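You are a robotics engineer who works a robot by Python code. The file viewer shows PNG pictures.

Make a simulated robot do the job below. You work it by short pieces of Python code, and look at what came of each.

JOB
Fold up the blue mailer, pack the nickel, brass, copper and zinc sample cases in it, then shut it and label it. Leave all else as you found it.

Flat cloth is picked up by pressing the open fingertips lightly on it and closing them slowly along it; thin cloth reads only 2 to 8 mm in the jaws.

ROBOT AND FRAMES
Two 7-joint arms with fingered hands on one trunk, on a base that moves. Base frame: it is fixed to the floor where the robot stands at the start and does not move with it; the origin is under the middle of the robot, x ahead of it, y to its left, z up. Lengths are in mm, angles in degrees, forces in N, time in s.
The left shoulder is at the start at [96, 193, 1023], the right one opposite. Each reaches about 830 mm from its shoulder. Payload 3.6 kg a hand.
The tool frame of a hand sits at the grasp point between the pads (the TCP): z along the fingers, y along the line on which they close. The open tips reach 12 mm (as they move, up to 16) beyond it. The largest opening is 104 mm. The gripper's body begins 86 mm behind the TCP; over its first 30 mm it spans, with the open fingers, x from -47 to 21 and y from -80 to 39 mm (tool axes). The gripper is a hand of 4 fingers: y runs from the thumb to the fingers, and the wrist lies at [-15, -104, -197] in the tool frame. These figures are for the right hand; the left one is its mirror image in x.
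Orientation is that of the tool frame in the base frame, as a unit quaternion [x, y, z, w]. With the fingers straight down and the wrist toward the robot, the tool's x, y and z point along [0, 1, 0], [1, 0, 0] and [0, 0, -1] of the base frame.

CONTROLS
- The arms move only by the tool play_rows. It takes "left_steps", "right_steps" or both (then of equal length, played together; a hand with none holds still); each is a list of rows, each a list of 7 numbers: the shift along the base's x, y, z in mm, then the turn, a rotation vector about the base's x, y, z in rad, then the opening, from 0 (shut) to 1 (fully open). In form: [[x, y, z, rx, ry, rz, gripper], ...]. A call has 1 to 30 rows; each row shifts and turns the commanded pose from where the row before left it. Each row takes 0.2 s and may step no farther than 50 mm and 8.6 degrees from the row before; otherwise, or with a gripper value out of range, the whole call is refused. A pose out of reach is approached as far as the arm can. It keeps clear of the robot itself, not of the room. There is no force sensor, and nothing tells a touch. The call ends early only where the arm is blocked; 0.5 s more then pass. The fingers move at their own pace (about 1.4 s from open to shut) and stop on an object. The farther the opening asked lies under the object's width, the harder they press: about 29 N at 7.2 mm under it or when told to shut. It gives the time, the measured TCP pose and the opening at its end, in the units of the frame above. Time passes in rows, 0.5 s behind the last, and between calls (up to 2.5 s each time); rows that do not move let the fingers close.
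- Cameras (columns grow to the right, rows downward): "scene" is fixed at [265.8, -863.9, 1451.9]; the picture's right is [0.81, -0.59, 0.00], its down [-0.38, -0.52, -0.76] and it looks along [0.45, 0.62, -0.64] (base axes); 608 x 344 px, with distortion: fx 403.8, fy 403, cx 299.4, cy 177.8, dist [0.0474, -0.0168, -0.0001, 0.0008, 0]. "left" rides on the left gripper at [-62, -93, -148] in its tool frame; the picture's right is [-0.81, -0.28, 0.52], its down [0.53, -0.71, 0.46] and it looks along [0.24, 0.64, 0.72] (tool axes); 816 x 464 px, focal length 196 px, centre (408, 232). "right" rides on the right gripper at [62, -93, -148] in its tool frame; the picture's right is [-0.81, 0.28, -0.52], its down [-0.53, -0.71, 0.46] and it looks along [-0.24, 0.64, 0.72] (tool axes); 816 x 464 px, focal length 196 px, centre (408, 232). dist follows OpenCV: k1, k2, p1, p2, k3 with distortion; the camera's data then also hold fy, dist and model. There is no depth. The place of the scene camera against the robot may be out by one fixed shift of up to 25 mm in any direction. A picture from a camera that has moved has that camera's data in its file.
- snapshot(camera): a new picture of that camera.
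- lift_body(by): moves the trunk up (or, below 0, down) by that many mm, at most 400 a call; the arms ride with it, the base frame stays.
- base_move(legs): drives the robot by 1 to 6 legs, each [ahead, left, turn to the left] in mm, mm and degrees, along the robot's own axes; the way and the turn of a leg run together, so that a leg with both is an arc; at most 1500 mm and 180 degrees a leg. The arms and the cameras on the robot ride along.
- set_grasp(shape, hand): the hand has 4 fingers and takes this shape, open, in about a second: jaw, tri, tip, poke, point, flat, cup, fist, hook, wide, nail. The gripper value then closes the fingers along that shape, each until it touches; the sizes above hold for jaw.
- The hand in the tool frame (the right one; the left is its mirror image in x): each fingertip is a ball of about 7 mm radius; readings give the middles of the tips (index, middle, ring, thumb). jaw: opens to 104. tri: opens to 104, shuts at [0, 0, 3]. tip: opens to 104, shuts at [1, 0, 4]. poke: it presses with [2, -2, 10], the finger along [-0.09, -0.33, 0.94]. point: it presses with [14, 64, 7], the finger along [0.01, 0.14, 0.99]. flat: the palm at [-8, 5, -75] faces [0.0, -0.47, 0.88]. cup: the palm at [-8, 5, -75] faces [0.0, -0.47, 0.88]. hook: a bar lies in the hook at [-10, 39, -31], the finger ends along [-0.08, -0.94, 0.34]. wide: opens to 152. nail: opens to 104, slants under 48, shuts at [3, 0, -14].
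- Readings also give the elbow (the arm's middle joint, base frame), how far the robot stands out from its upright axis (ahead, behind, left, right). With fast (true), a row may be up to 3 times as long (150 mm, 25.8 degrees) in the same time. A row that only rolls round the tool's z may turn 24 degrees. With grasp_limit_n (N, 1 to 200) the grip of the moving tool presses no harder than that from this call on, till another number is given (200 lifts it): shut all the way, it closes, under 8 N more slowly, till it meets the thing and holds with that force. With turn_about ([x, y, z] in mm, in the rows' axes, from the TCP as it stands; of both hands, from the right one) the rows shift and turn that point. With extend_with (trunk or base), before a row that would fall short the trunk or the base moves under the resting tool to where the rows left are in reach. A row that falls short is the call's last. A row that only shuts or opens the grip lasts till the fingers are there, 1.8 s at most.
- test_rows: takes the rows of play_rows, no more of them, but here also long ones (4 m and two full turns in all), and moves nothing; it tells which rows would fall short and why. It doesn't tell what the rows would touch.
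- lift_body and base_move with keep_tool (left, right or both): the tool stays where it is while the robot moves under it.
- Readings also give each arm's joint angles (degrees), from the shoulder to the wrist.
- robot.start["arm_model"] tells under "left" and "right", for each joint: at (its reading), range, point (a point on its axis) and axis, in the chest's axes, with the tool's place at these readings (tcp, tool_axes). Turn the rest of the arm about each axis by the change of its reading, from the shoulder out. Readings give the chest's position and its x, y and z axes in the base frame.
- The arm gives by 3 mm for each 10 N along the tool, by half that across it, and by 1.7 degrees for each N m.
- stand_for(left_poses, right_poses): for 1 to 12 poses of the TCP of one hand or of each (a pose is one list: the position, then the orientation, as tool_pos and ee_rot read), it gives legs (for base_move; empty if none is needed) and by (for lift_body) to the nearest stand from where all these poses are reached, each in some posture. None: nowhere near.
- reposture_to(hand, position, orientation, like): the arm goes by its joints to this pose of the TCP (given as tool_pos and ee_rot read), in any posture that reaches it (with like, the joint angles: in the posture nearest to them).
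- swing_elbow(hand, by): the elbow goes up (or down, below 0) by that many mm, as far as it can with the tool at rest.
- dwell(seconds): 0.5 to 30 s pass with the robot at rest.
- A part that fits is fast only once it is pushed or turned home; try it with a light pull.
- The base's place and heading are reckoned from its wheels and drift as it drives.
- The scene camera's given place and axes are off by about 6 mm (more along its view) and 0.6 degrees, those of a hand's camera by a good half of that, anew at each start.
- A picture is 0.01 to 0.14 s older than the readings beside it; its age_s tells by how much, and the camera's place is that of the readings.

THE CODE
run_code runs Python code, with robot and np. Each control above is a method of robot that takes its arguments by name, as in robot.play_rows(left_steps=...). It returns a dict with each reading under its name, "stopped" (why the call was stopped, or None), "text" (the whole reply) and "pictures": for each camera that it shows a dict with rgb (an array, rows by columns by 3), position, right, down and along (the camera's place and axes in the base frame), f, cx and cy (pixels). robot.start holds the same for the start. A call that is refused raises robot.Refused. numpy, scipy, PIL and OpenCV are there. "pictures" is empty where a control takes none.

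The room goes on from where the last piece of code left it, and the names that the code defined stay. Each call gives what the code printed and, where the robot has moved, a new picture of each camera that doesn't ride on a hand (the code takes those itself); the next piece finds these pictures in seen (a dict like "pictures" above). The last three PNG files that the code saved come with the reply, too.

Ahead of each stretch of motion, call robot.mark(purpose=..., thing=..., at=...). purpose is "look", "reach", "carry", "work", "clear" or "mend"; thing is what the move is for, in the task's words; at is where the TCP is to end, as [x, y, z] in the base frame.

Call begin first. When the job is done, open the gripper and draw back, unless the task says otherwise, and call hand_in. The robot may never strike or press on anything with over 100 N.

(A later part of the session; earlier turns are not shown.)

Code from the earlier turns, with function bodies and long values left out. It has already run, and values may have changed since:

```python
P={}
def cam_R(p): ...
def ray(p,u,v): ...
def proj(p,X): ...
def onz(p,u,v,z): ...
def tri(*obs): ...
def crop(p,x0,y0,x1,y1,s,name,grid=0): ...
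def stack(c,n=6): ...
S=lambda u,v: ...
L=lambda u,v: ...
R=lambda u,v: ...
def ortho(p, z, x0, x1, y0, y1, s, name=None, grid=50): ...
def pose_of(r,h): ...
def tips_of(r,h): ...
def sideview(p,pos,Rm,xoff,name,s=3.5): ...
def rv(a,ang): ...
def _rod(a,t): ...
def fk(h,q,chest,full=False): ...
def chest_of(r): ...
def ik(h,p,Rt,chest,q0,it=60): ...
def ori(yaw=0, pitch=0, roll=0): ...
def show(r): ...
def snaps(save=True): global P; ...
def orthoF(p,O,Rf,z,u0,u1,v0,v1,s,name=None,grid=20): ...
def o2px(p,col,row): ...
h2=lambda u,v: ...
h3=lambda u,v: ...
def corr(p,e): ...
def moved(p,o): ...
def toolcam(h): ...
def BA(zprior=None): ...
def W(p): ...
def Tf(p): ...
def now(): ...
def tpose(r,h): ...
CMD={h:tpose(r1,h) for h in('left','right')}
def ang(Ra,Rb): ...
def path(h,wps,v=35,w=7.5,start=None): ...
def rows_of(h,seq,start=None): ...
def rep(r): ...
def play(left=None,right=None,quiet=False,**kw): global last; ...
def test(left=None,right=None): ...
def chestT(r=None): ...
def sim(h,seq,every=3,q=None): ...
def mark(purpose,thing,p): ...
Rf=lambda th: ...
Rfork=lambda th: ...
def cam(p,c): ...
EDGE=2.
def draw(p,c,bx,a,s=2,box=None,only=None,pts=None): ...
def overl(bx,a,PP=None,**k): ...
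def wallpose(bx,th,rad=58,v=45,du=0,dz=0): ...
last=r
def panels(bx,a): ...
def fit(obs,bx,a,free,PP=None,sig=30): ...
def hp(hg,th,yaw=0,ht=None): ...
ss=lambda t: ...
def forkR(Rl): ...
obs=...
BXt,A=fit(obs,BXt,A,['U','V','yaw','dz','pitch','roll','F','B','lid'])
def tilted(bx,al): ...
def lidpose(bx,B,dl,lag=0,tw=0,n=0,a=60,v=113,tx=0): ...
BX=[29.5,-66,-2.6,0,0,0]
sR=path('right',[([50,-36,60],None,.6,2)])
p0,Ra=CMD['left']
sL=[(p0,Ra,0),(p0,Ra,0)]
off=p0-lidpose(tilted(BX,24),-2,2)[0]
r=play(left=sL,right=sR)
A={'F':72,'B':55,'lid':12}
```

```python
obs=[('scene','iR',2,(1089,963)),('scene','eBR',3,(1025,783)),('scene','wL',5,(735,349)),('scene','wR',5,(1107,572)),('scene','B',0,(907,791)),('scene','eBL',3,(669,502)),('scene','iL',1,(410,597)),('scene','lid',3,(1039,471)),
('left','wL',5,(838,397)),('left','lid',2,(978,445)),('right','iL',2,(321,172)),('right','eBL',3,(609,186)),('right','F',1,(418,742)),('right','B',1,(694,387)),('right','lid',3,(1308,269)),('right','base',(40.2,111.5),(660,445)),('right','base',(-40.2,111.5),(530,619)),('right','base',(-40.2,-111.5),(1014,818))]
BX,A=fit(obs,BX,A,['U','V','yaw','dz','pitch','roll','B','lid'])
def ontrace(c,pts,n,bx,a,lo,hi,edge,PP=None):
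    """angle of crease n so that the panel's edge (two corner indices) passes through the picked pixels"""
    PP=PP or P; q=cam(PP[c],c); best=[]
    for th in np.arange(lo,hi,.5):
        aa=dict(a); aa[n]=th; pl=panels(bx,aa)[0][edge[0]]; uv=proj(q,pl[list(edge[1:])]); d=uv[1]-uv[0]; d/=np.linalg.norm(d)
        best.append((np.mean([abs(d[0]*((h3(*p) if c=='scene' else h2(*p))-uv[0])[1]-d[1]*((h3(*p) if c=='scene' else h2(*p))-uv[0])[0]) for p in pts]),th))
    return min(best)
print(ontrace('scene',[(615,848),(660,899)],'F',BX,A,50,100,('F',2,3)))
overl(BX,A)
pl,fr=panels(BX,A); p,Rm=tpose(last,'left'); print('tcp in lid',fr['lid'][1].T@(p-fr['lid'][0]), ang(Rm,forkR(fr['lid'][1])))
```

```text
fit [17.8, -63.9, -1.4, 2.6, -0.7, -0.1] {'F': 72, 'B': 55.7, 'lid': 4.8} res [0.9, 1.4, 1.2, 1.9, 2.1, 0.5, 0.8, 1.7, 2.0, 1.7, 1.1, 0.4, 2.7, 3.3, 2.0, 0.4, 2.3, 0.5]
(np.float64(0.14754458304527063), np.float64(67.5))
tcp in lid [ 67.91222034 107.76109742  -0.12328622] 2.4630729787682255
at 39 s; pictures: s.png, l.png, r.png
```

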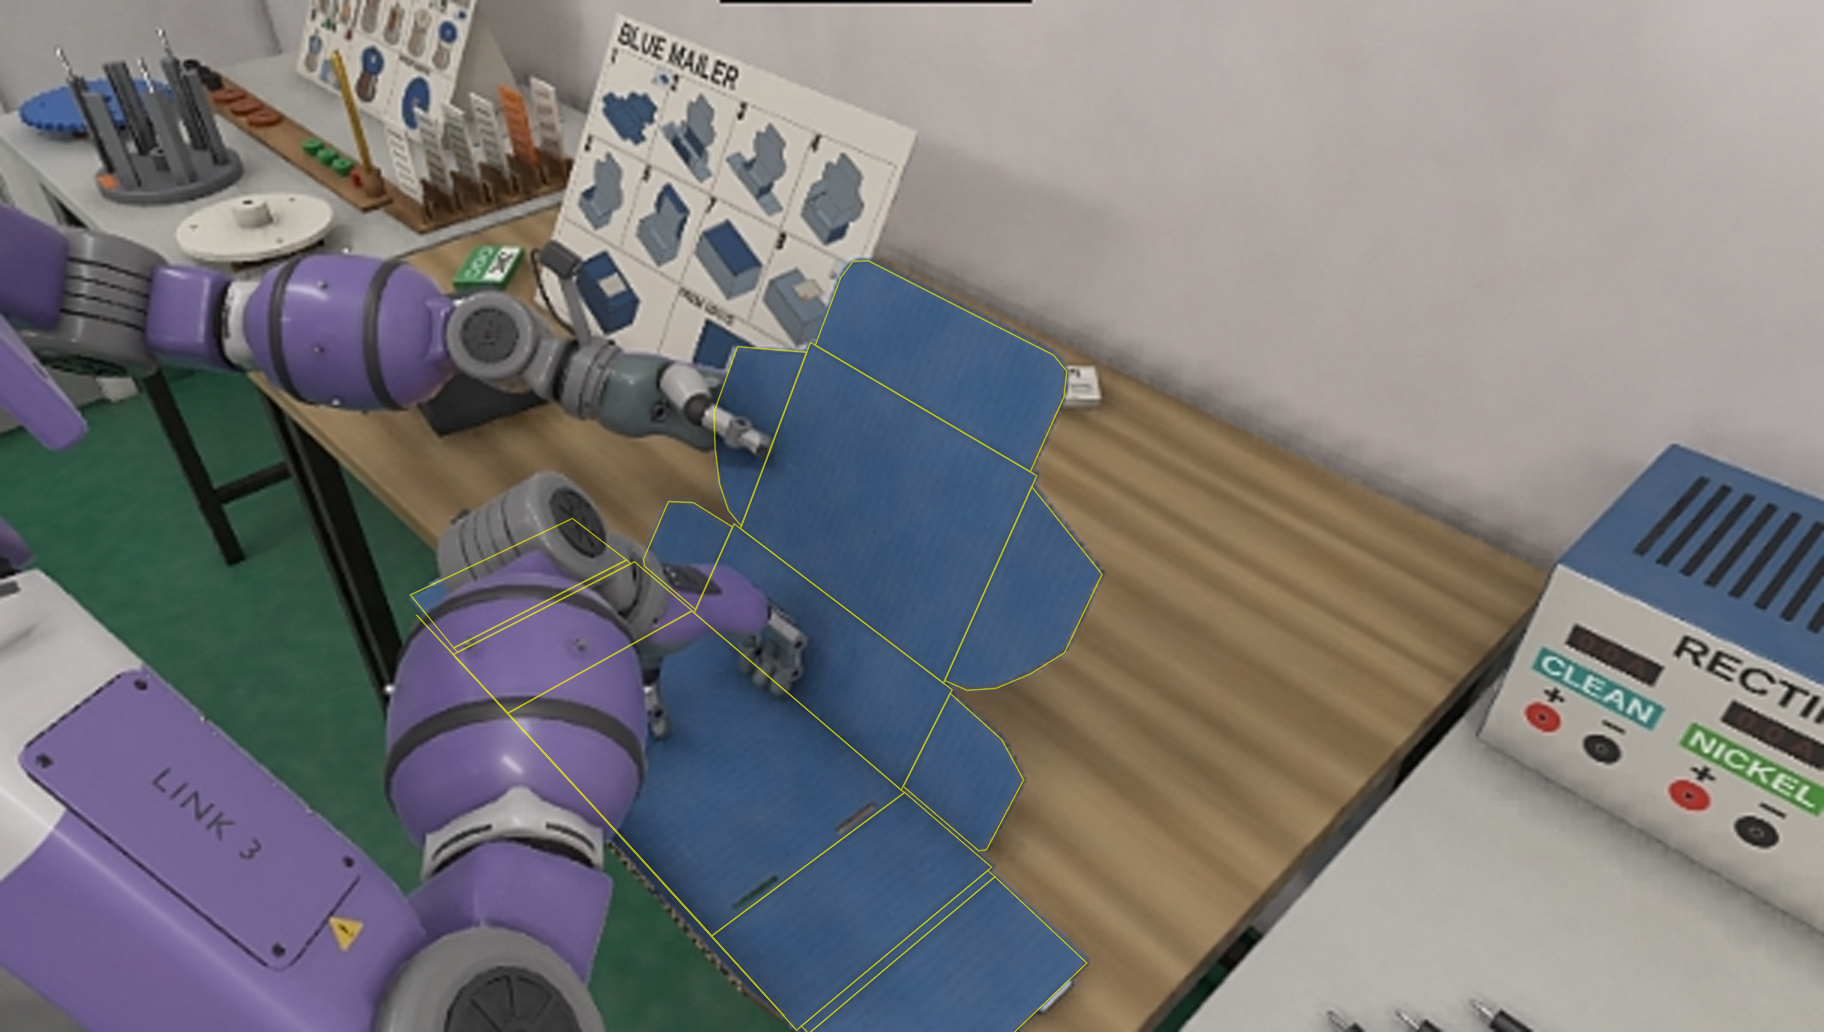

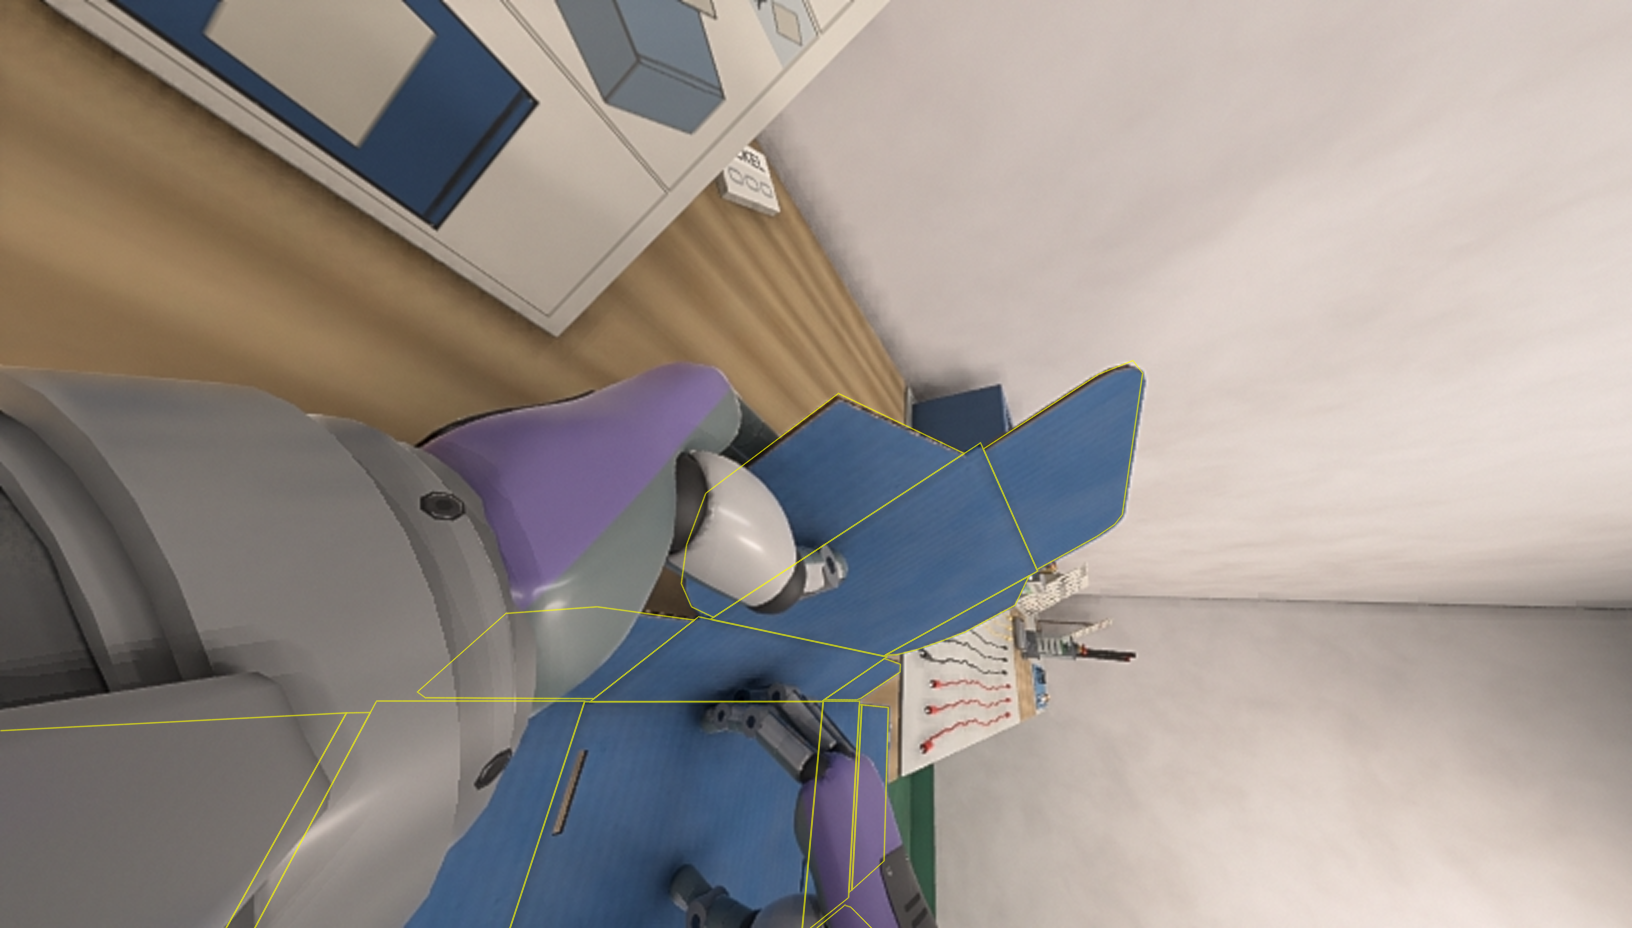

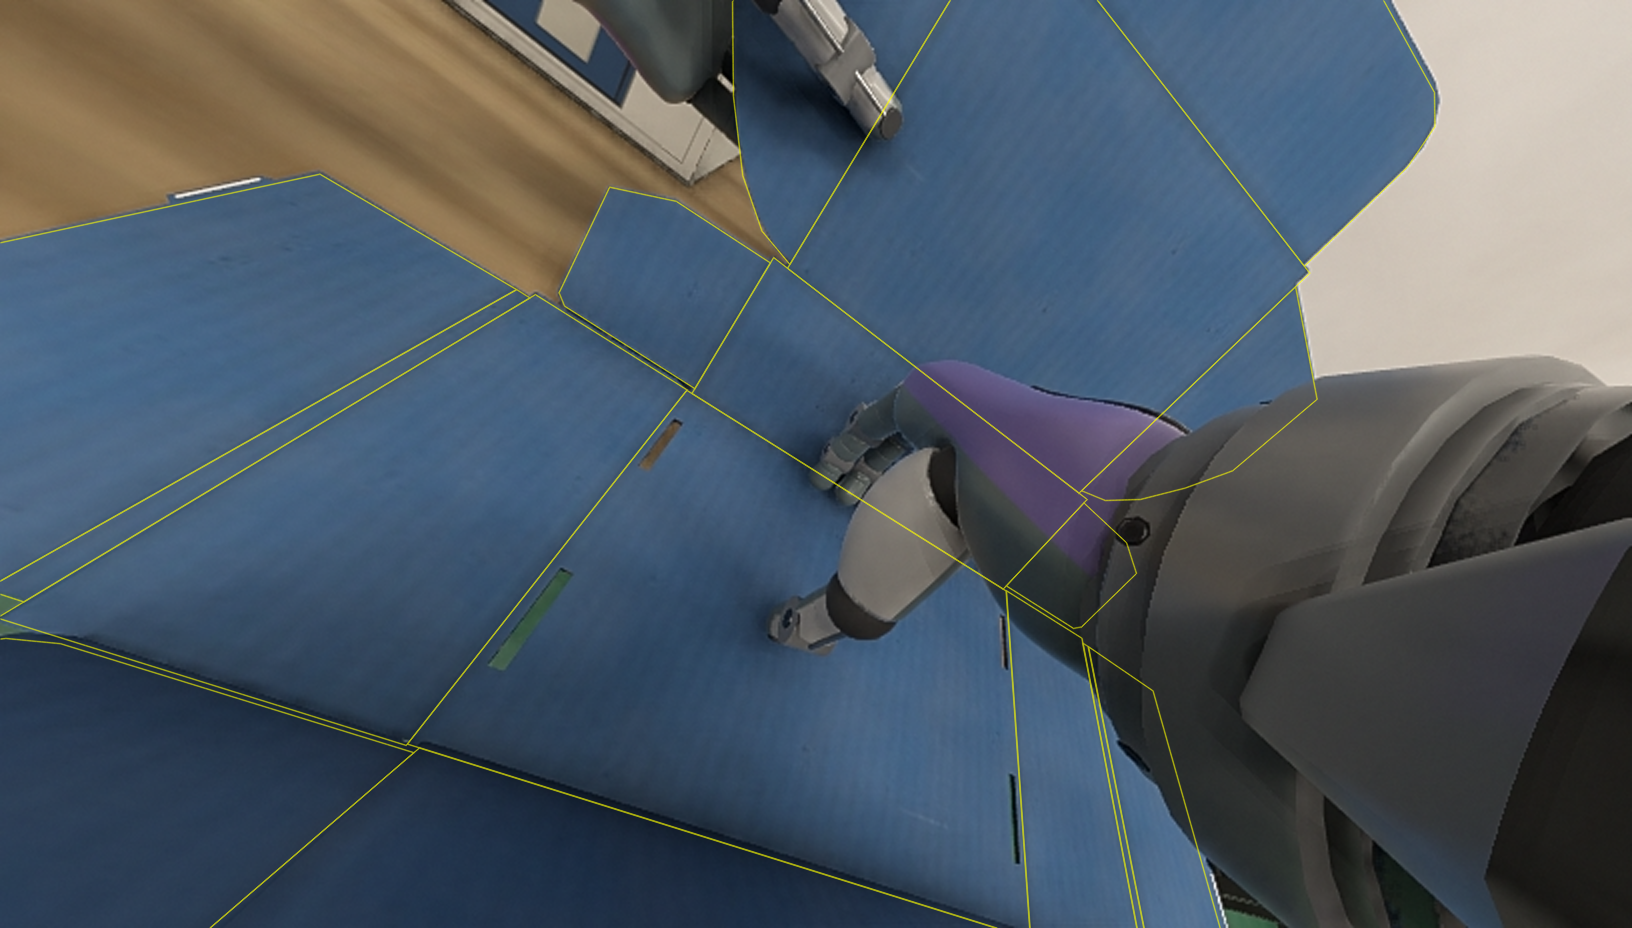

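```python
BX=[17.8,-63.9,-1.4,0,0,0]
def lp(U,B,dl=5,lag=0,tx=0,yaw=-1.4,V=-63.9): return lidpose([U,V,yaw],B,dl,lag=lag,a=68,v=107.8,n=0,tx=tx)
p0,Ra=CMD['left']; off=p0-lp(17.8,55.5)[0]; print(off)
sL=[];sR=[];pr=CMD['right'][0]
for t in np.linspace(0,1,8)[1:]:
    e=ss(t); U=17.8+max(0,38*e-3.5); p,Rm=lp(U,55.5+13*t,lag=3*t,yaw=-1.4+1.0*e)
    sL.append((p+off*[1-t,1-t,1-.4*t],Rm,0)); sR.append((pr+[38*e,0,1.5*min(1,3*t)],ori(-2.6+2.2*e),.6))
test(left=sL,right=sR)
mark('work','blue mailer back wall',sL[-1][0])
r=play(left=sL[:1],grasp_limit_n=15,quiet=True) if False else None
r=play(left=sL,right=sR,grasp_limit_n=15); snaps(False); BX=[52,-63.9,-.4,0,0,0]; A={'F':70,'B':68.5,'lid':5}; overl(BX,A); print(r['left_fingertips'])
```

```text
[ 1.84073229  0.35488366 -3.16371702]
TEST: every row is in reach
left fingertips at the last pose, as now bent (base frame): [[622.0, -219.0, 940.0], [616.0, -220.0, 923.0], [609.0, -217.0, 909.0], [604.0, -221.0, 940.0]]
right fingertips at the last pose, as now bent (base frame): [[569.0, -298.0, 805.0], [573.0, -314.0, 806.0], [576.0, -331.0, 810.0], [494.0, -315.0, 807.0]]
t 40.7 stopped: None
  left [177.7  44.1 139.8] err [0.4 1.1 3.5] 0.7deg w 0.8 jaw q [58, 30, -59, 89, 79, -10, 70]
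    tips [[184.1, 40.8, 143.8], [181.6, 40.7, 127.2], [175.1, 45.0, 110.9], [171.1, 42.4, 142.5]]
  right [ 82.  -35.5  15.5] err [-2.   0.5  5.5] 0.4deg w 60.0 jaw q [43, 42, -48, 118, 13, -74, 56]
    tips [[120.3, -30.0, 11.7], [117.9, -47.6, 11.5], [120.6, -64.0, 14.9], [44.5, -34.9, 12.2]]
  text: ["left joints allow a turn about the tool's z of: [0.0, -120.0]", "right joints allow a turn about the tool's z of: [100.0, -220.0]"]
[[-5.9, 4.8, 3.3], [10.6, 7.8, 3.4], [28.2, 7.0, -0.8], [-0.4, -7.1, 1.7]]
at 41 s; pictures: scene, s.png, l.png, r.png
```

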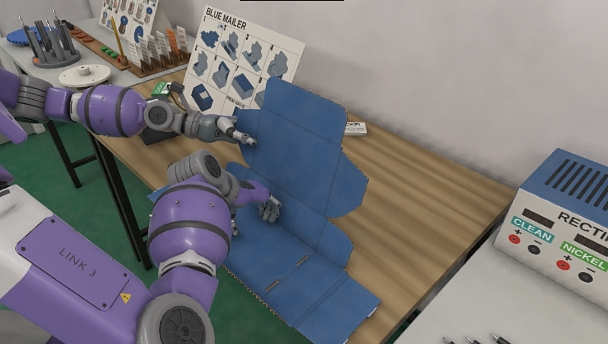

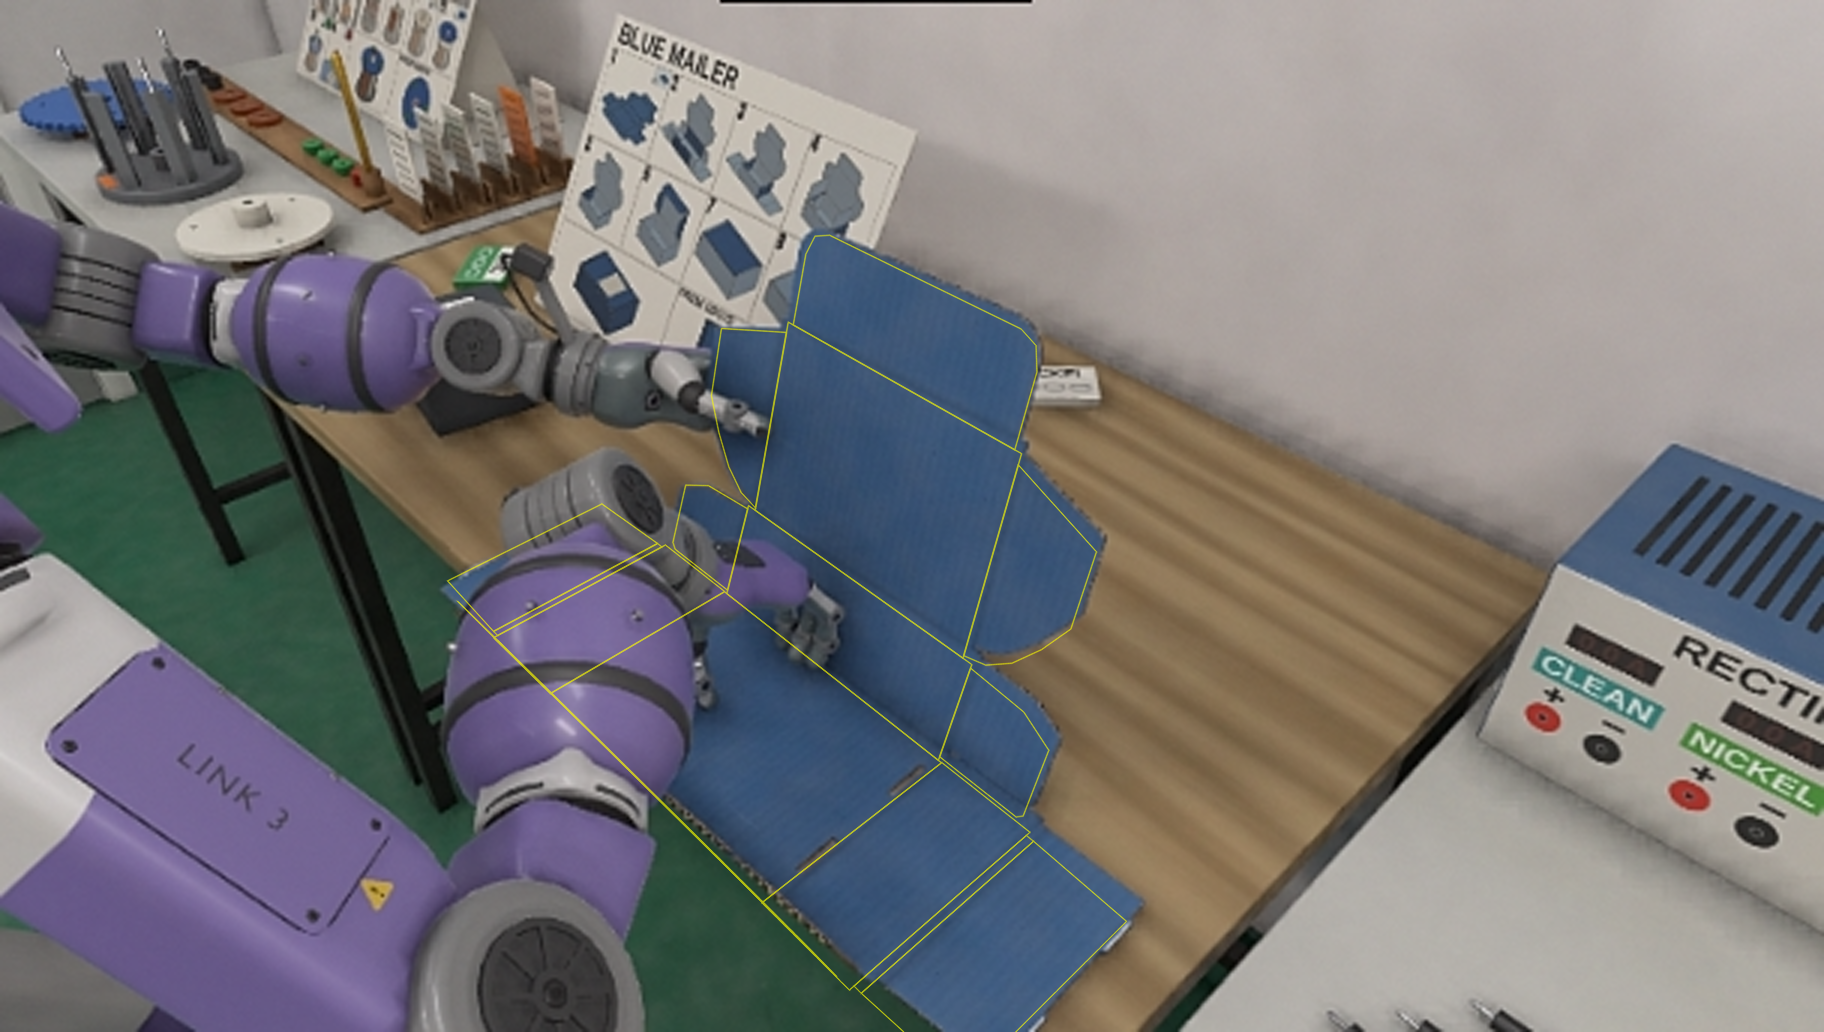

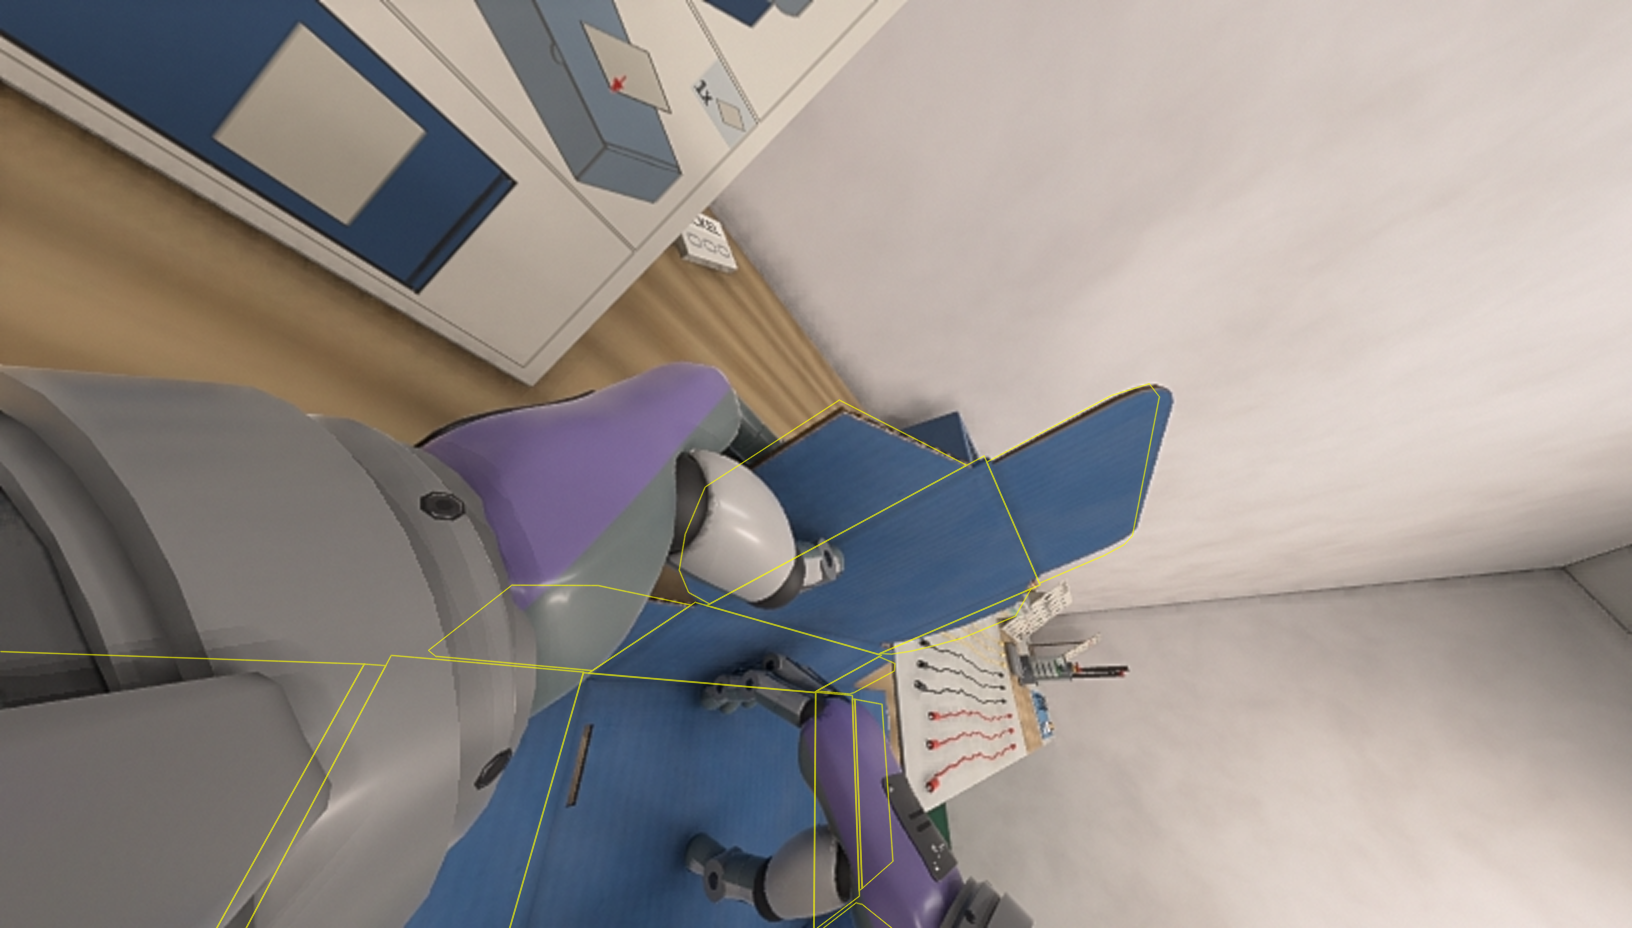

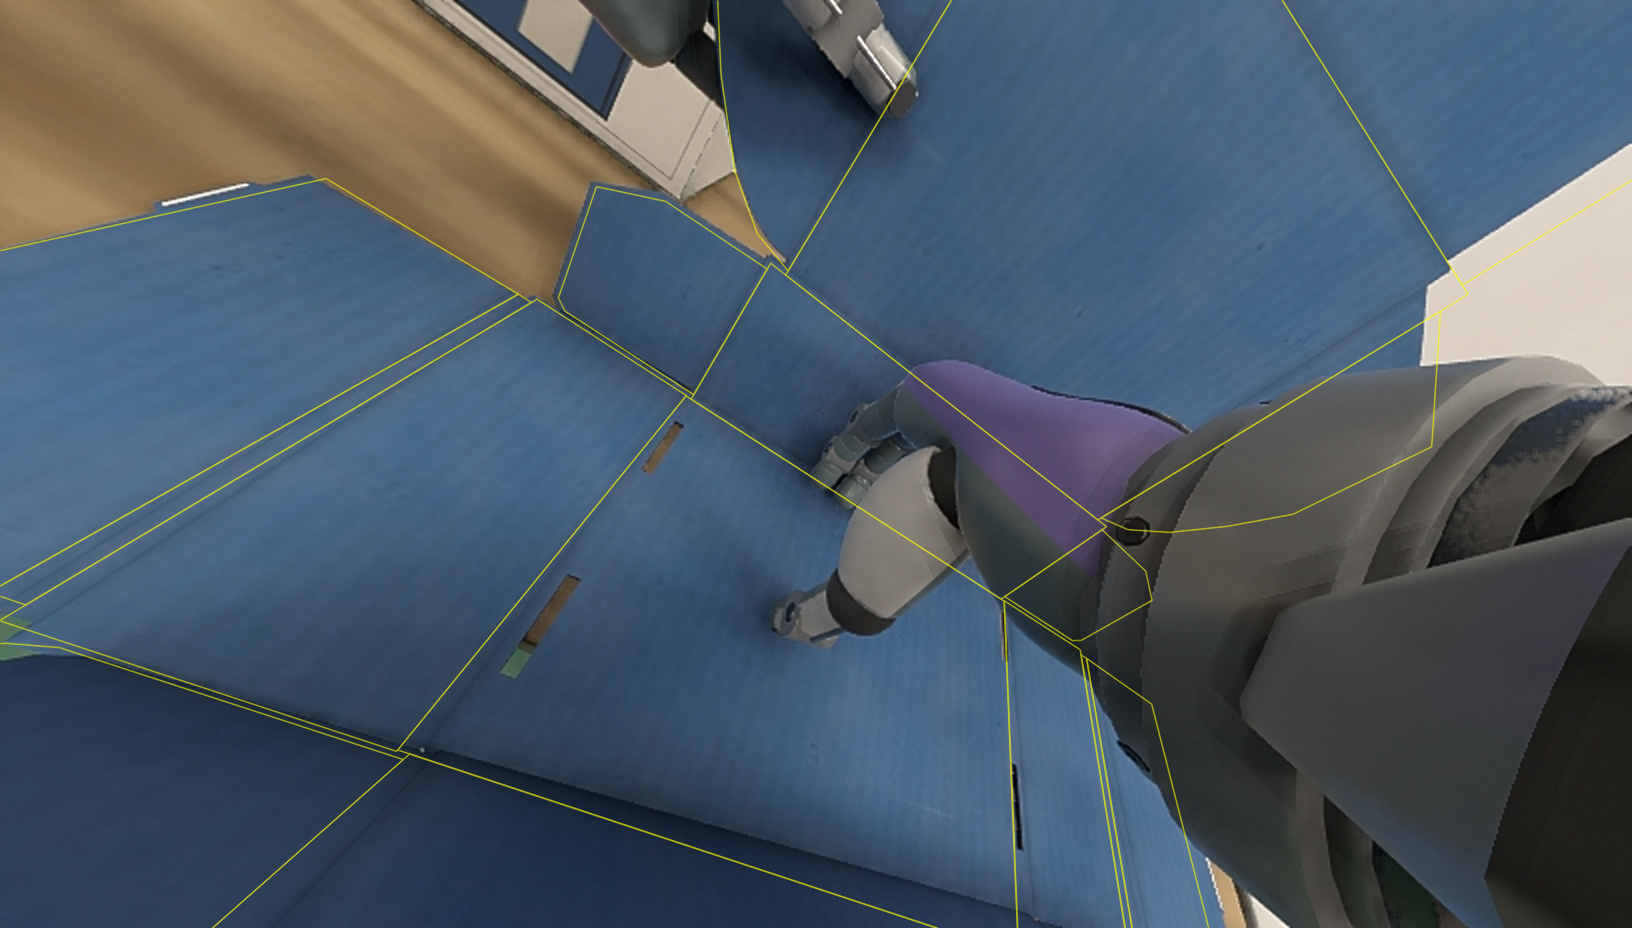

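```python
obs=[('scene','iR',2,(1143,903)),('scene','eBR',3,(1062,737)),('scene','wL',5,(718,326)),('scene','wR',5,(1107,539)),('scene','B',0,(950,752)),('scene','iL',1,(442,589)),('scene','lid',3,(1029,443)),('scene','base',(40.2,-111.5),(907,781)),('scene','base',(-40.2,-111.5),(818,853)),
('left','wL',5,(843,407)),('left','lid',2,(987,457)),('left','base',(40.2,111.5),(579,765)),('right','iL',2,(310,175)),('right','eBL',3,(589,181)),('right','F',1,(430,750)),('right','B',1,(697,395)),('right','lid',3,(1452,269)),('right','base',(40.2,111.5),(662,448)),('right','base',(-40.2,111.5),(540,626)),('right','base',(-40.2,-111.5),(1017,808))]
BX,A=fit(obs,BX,A,['U','V','yaw','dz','pitch','roll','B','lid','oL'])
print(ontrace('scene',[(690,818),(800,918)],'F',BX,A,50,100,('F',2,3)))
pl,fr=panels(BX,A); p,Rm=tpose(last,'left'); print('tcp in lid',fr['lid'][1].T@(p-fr['lid'][0]), ang(Rm,forkR(fr['lid'][1])))
print(pl['base'].round(1),pl['oL'].round(1),pl['oR'].round(1))
```

```text
fit [57.2, -66.8, 1.9, 2.8, -1.1, 0.2] {'F': 70, 'B': 70.7, 'lid': 3.8, 'oL': -0.0} res [0.2, 0.9, 0.7, 0.5, 0.8, 2.1, 0.5, 0.8, 0.4, 3.2, 2.8, 4.5, 1.5, 0.3, 5.2, 2.6, 4.4, 0.7, 1.2, 0.7]
(np.float64(0.23135315466811335), np.float64(65.0))
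tcp in lid [ 67.84904959 107.24840227  -1.12990342] 3.0128769254830203
[[ -15.5 -186.8    5.5]
 [ -23.4   48.1    6.3]
 [ 129.9   53.2    3.2]
 [ 137.8 -181.7    2.4]] [[-23.7  48.1   6.3]
 [-26.3 125.7   6.5]
 [127.6 130.9   3.5]
 [130.2  53.2   3.2]] [[ -15.8 -186.8    5.5]
 [ -13.2 -264.5    5.2]
 [ 140.7 -259.3    2.1]
 [ 138.1 -181.6    2.4]]
at 41 s; pictures: none, as the robot has not moved
```

```python
BX=[57.2,-66.8,1.9,0,0,0]
def lp(B,dl=4,lag=0,tx=0,bx=None): return lidpose(bx or BX,B,dl,lag=lag,a=68,v=107.3,n=-1,tx=tx)
p0,Ra=CMD['left']; off=p0-lp(69.6)[0]; print(off, ang(Ra,lp(69.6,lag=2)[1]))
pr,Rr=CMD['right']; th0=pr+Rr@[0,-38,3.2]
sL=[];sR=[]
for t in np.linspace(0,1,7)[1:]:
    p,Rm=lp(69.6+22*t,lag=2+2*t); off2=off*(1-t)+np.array([0,0,-1.5])*t
    g=.6-.52*t; sL.append((p+off2,Rm,0)); sR.append((th0-Rr@[0,-8-50*g,3.2]+[-1*t,0,0],Rr,g))
test(left=sL,right=sR)
mark('work','blue mailer back wall',sL[-1][0])
r=play(left=sL,right=sR); snaps(False); A.update(B=91.6); overl(BX,A); print(r['left_fingertips'],r['right_fingertips'])
```

```text
[ 0.00654536 -1.50936793 -2.17668462] 2.5494778895231933
TEST: every row is in reach
left fingertips at the last pose, as now bent (base frame): [[565.0, -227.0, 951.0], [567.0, -228.0, 934.0], [567.0, -224.0, 917.0], [553.0, -228.0, 945.0]]
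right fingertips at the last pose, as now bent (base frame): [[543.0, -301.0, 805.0], [544.0, -318.0, 806.0], [549.0, -335.0, 810.0], [470.0, -318.0, 807.0]]
t 42.4 stopped: None
  left [122.9  42.2 146.8] err [ 0.4 -0.5  2.3] 0.4deg w 0.8 jaw q [48, 31, -58, 98, 60, 6, 66]
    tips [[128.0, 39.7, 154.1], [129.3, 38.5, 135.7], [130.8, 43.1, 118.8], [115.9, 40.2, 147.0]]
  right [ 59.4 -36.   14.9] err [ 2.4 -0.2  4.9] 1.2deg w 12.1 jaw q [41, 45, -49, 123, 11, -75, 59]
    tips [[75.2, -30.3, 10.0], [71.4, -47.4, 10.8], [71.0, -64.0, 15.6], [46.8, -36.4, 12.3]]
  text: ["left joints allow a turn about the tool's z of: [100.0, -190.0]", "right joints allow a turn about the tool's z of: [100.0, -190.0]"]
[[-7.1, 5.2, 2.7], [11.3, 5.9, 3.9], [28.2, 7.0, -0.8], [-0.4, -7.1, 1.7]] [[5.9, 15.7, 5.2], [-11.2, 12.1, 4.3], [-27.8, 12.0, -0.6], [-0.5, -12.6, 2.4]]
at 42 s; pictures: scene, s.png, l.png, r.png
```

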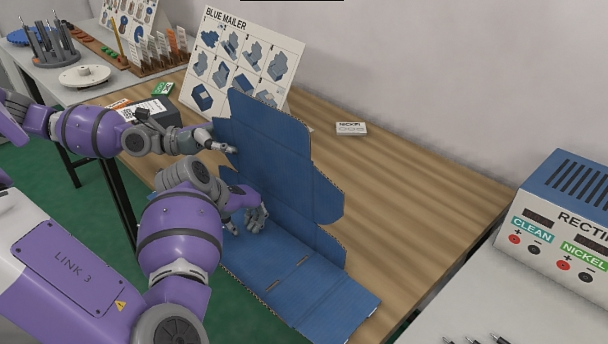

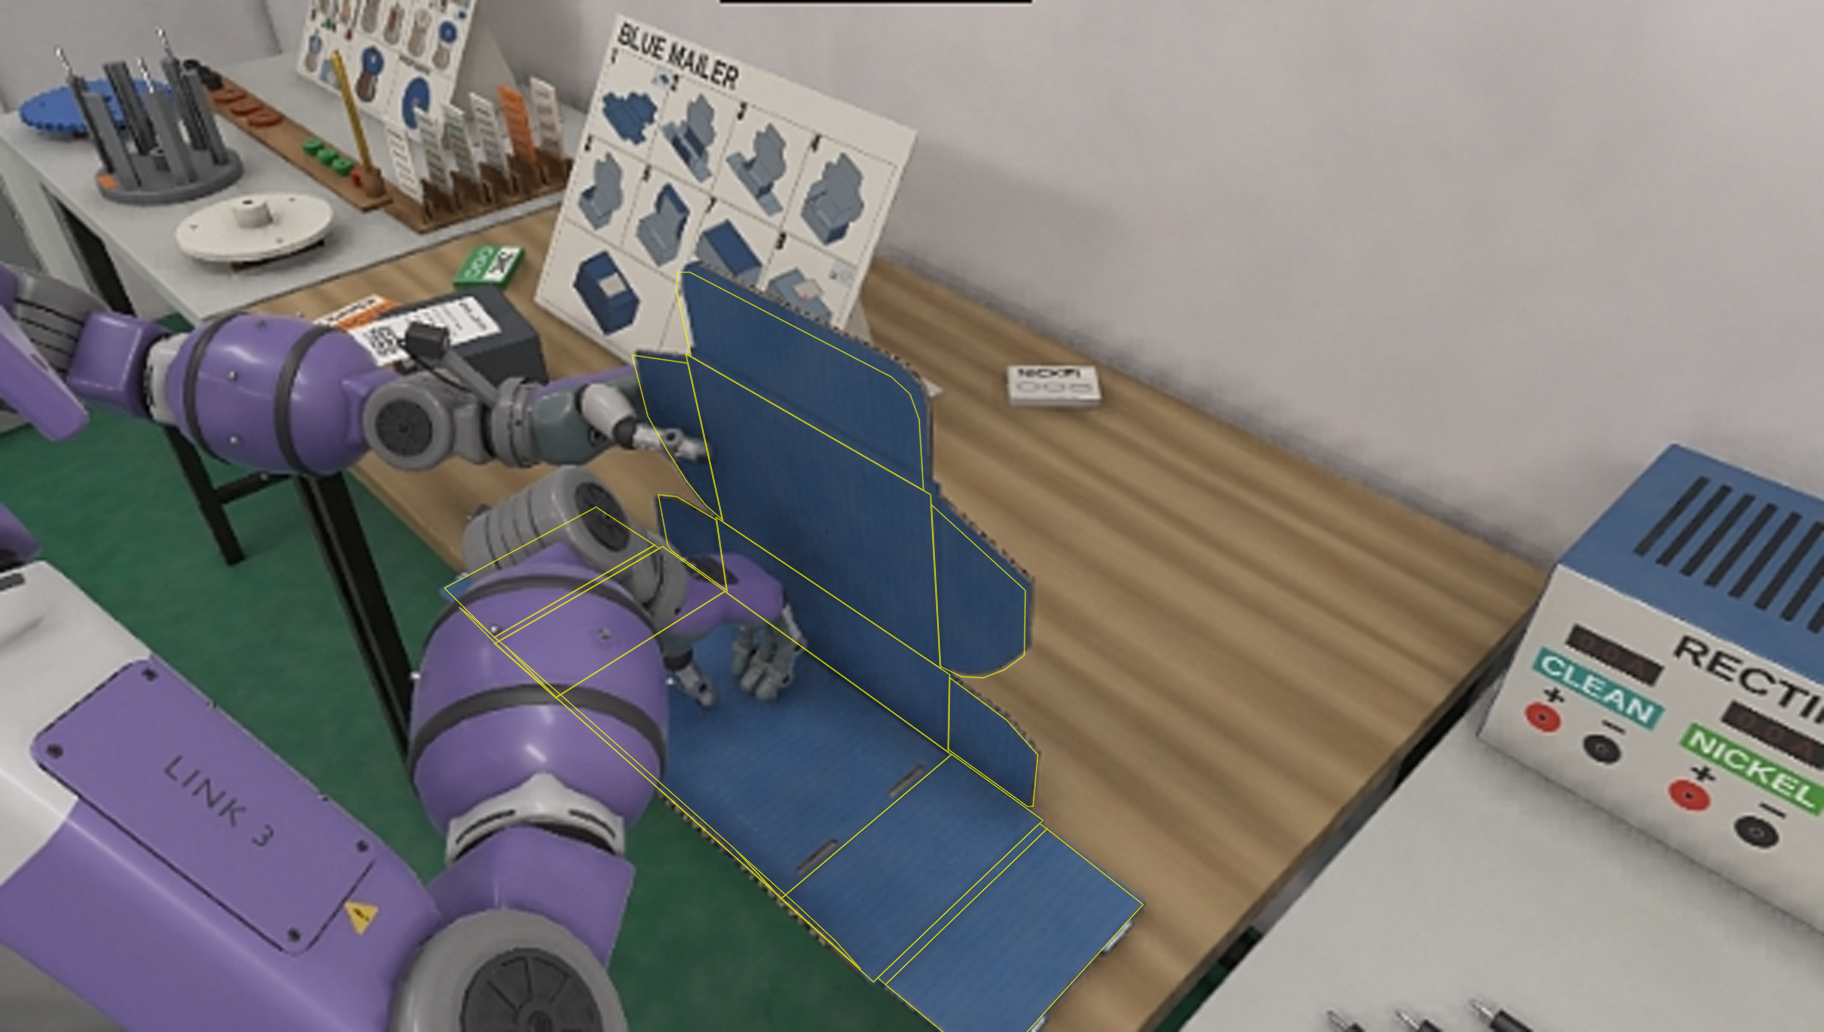

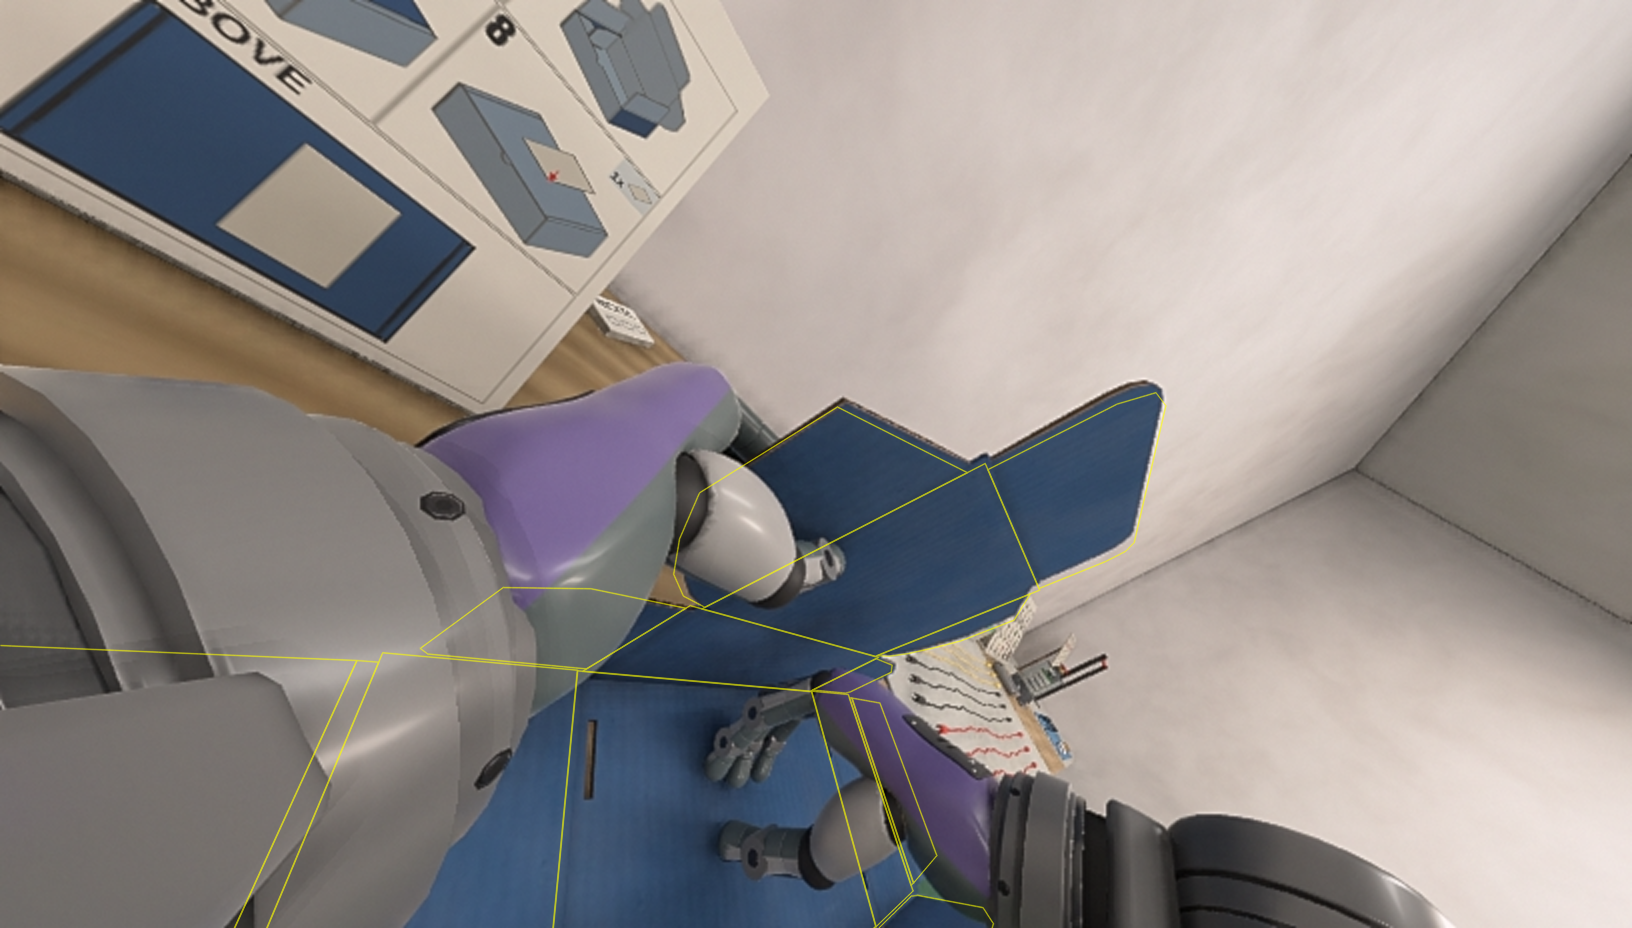

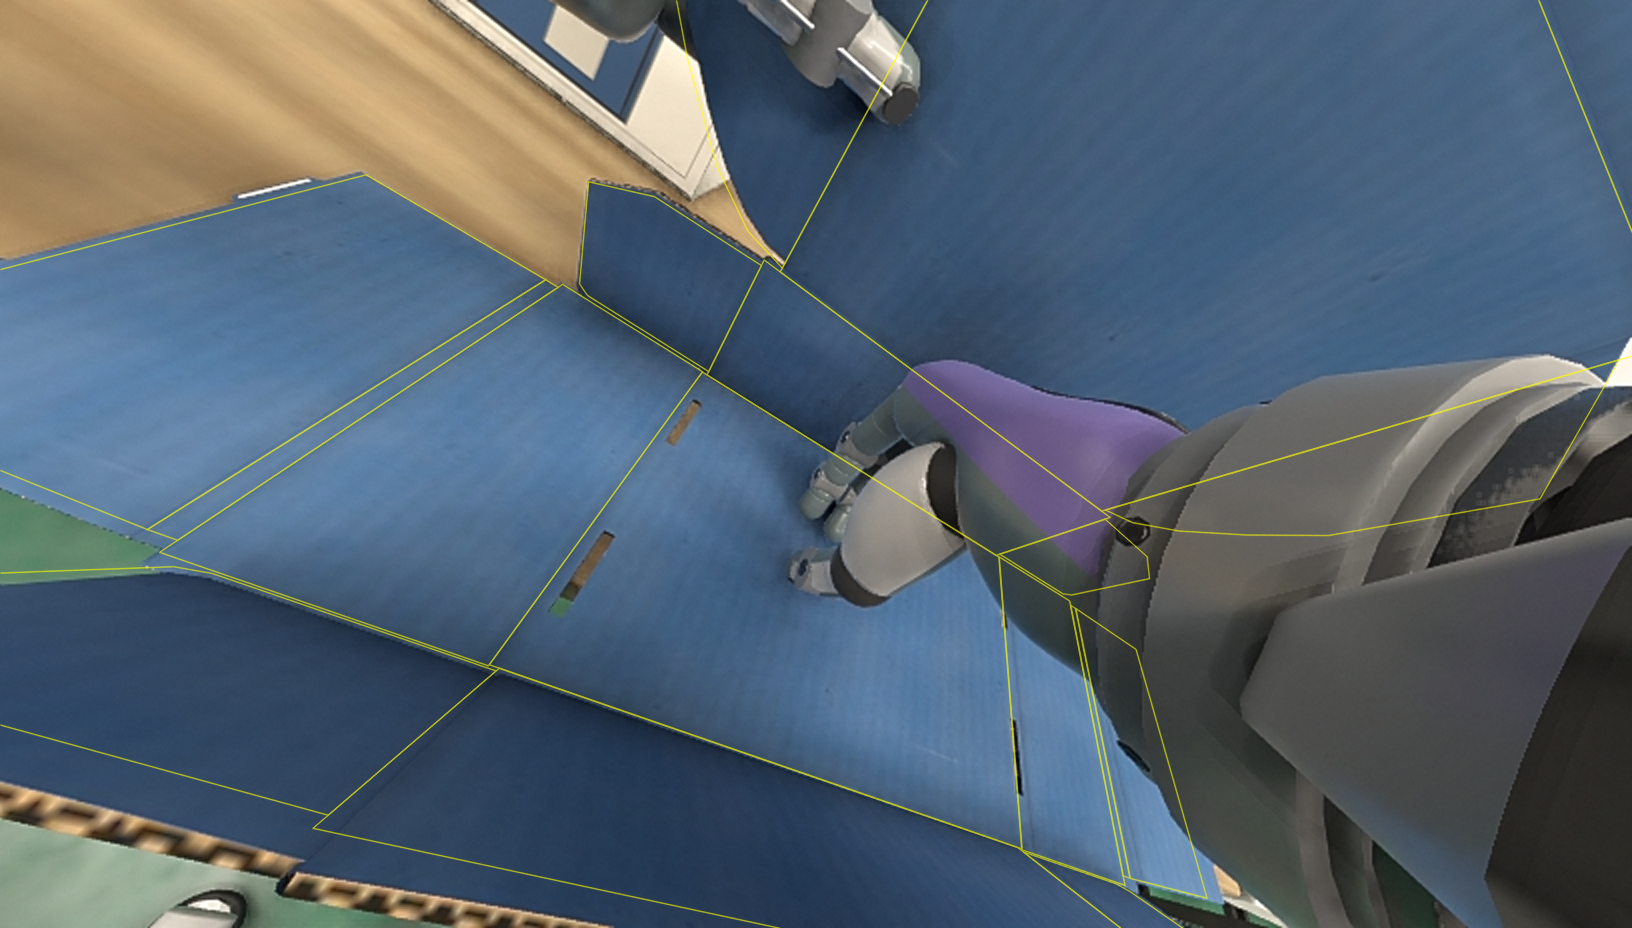

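```python
pr,Rr=CMD['right']; th0=pr+Rr@[0,-12.6,2.4]
def txf(B): return float(np.interp(B+4,[112,125,140,156,165],[0,6,17,28,33]))
sL=[];sR=[]
for t in np.linspace(0,1,7)[1:]:
    B=91.6+24.4*t; p,Rm=lp(B,lag=4,tx=txf(B)); sL.append((p+[0,0,-1.5],Rm,0))
    Rm=ori(-.4,24*min(1,1.25*t)); sR.append((th0-Rm@[0,-12.6,2.4]+[0,0,2.5*min(1,1.25*t)],Rm,.08))
pe=sR[-1][0]
sR+=path('right',[(pe+[-4,-8,16],None,None,1),(pe+[-6,-150,25],None,None,4),(pe+[-6,-270,35],ori(10,20),.3,3)],start=sR[-1])
sL2=[(lambda q:(q[0]+[0,0,-1.5],q[1],0))(lp(B,lag=4,tx=txf(B))) for B in np.linspace(116,152,9)[1:]]
sim('right',sR); sim('left',sL+sL2); test(left=sL+sL2,right=sR)
```

```text
right 0 [ 57. -36.  12.] [37, 46, -49, 124, 4, -72, 61] e 0 0 mg 20 el [-242. -279.  201.] wr [-65. -50. 199.]
   right 3 [ 55. -36.  16.] [25, 45, -47, 125, -20, -62, 69] e 0 0 mg 19 el [-289. -276.  188.] wr [-110.  -50.  166.]
   right 6 [ 51. -44.  33.] [19, 46, -42, 128, -25, -59, 69] e 0 0 mg 16 el [-311. -278.  189.] wr [-125.  -58.  171.]
   right 9 [  49. -145.   40.] [8, 63, -27, 127, -21, -45, 79] e 0 0 mg 17 el [-335. -340.  265.] wr [-127. -158.  178.]
   right 12 [  49. -264.   49.] [-22, 78, 6, 114, -23, -15, 95] e 0 0 mg 30 el [-344. -374.  358.] wr [-117. -298.  194.]
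   right 13 [  49. -306.   52.] [-30, 78, 17, 106, -19, -3, 92] e 0 0 mg 36 el [-348. -376.  367.] wr [-112. -349.  202.]
   left 0 [112.  42. 144.] [48, 32, -61, 97, 57, 11, 65] e 0 0 mg 47 el [-173.  458.  176.] wr [  3. 236. 118.]
   left 3 [ 82.  41. 137.] [46, 33, -65, 96, 48, 23, 63] e 0 0 mg 48 el [-182.  460.  173.] wr [-19. 235.  90.]
   left 6 [ 54.  40. 123.] [50, 34, -72, 91, 35, 34, 66] e 0 0 mg 53 el [-170.  463.  181.] wr [-18. 245.  67.]
   left 9 [ 27.  40. 101.] [54, 34, -77, 87, 20, 40, 68] e 0 0 mg 57 el [-155.  464.  190.] wr [ -4. 257.  57.]
   left 12 [ 6. 39. 75.] [56, 34, -78, 85, 6, 42, 67] e 0 0 mg 57 el [-149.  464.  194.] wr [  5. 262.  57.]
   left 13 [ 1. 39. 65.] [56, 34, -78, 85, 1, 41, 67] e 0 0 mg 57 el [-148.  464.  195.] wr [  7. 262.  58.]
TEST: every row is in reach
left fingertips at the last pose, as now bent (base frame): [[436.0, -253.0, 871.0], [452.0, -252.0, 863.0], [468.0, -246.0, 857.0], [436.0, -247.0, 859.0]]
right fingertips at the last pose, as now bent (base frame): [[553.0, -570.0, 853.0], [555.0, -587.0, 852.0], [559.0, -604.0, 856.0], [529.0, -584.0, 845.0]]
at 42 s; pictures: scene
```

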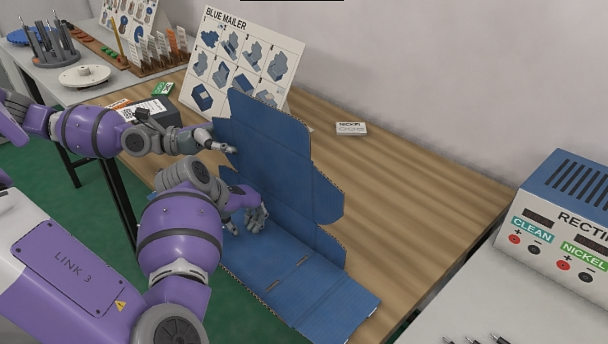

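```python
sR=sR[:6]; pe=sR[-1][0]
sR+=path('right',[(pe+[-6,-8,13],None,None,1),(pe+[-10,-150,15],None,None,4),(pe+[-10,-275,18],ori(8,22),.3,3)],start=sR[-1])
mark('work','blue mailer back wall',sL[-1][0])
r=play(left=sL,right=sR); snaps(False); A.update(B=116,F=66); overl(BX,A); print(r['left_fingertips'])
```

```text
t 45.7 stopped: None
  left [ 62.   39.1 133.4] err [-1.5 -1.6  5. ] 0.8deg w 0.0 jaw q [50, 34, -71, 94, 42, 31, 64]
    tips [[63.2, 34.1, 141.8], [72.2, 35.1, 125.8], [78.5, 39.6, 111.0], [55.0, 37.1, 130.9]]
  right [  44.2 -313.8   35.4] err [-0.7 -3.  -0. ] 0.1deg w 31.4 jaw q [0, 92, -29, 104, -78, -22, 161]
    tips [[66.1, -303.7, 40.5], [68.7, -322.1, 40.2], [68.9, -338.9, 45.3], [24.1, -316.1, 24.3]]
  text: ["left joints allow a turn about the tool's z of: [360.0, -190.0]", "right joints allow a turn about the tool's z of: [170.0, 0.0]"]
[[-7.0, 5.0, 4.9], [11.3, 5.9, 3.9], [27.4, 4.8, -0.6], [-0.8, -7.3, 2.2]]
at 46 s; pictures: scene, s.png, l.png, r.png
```

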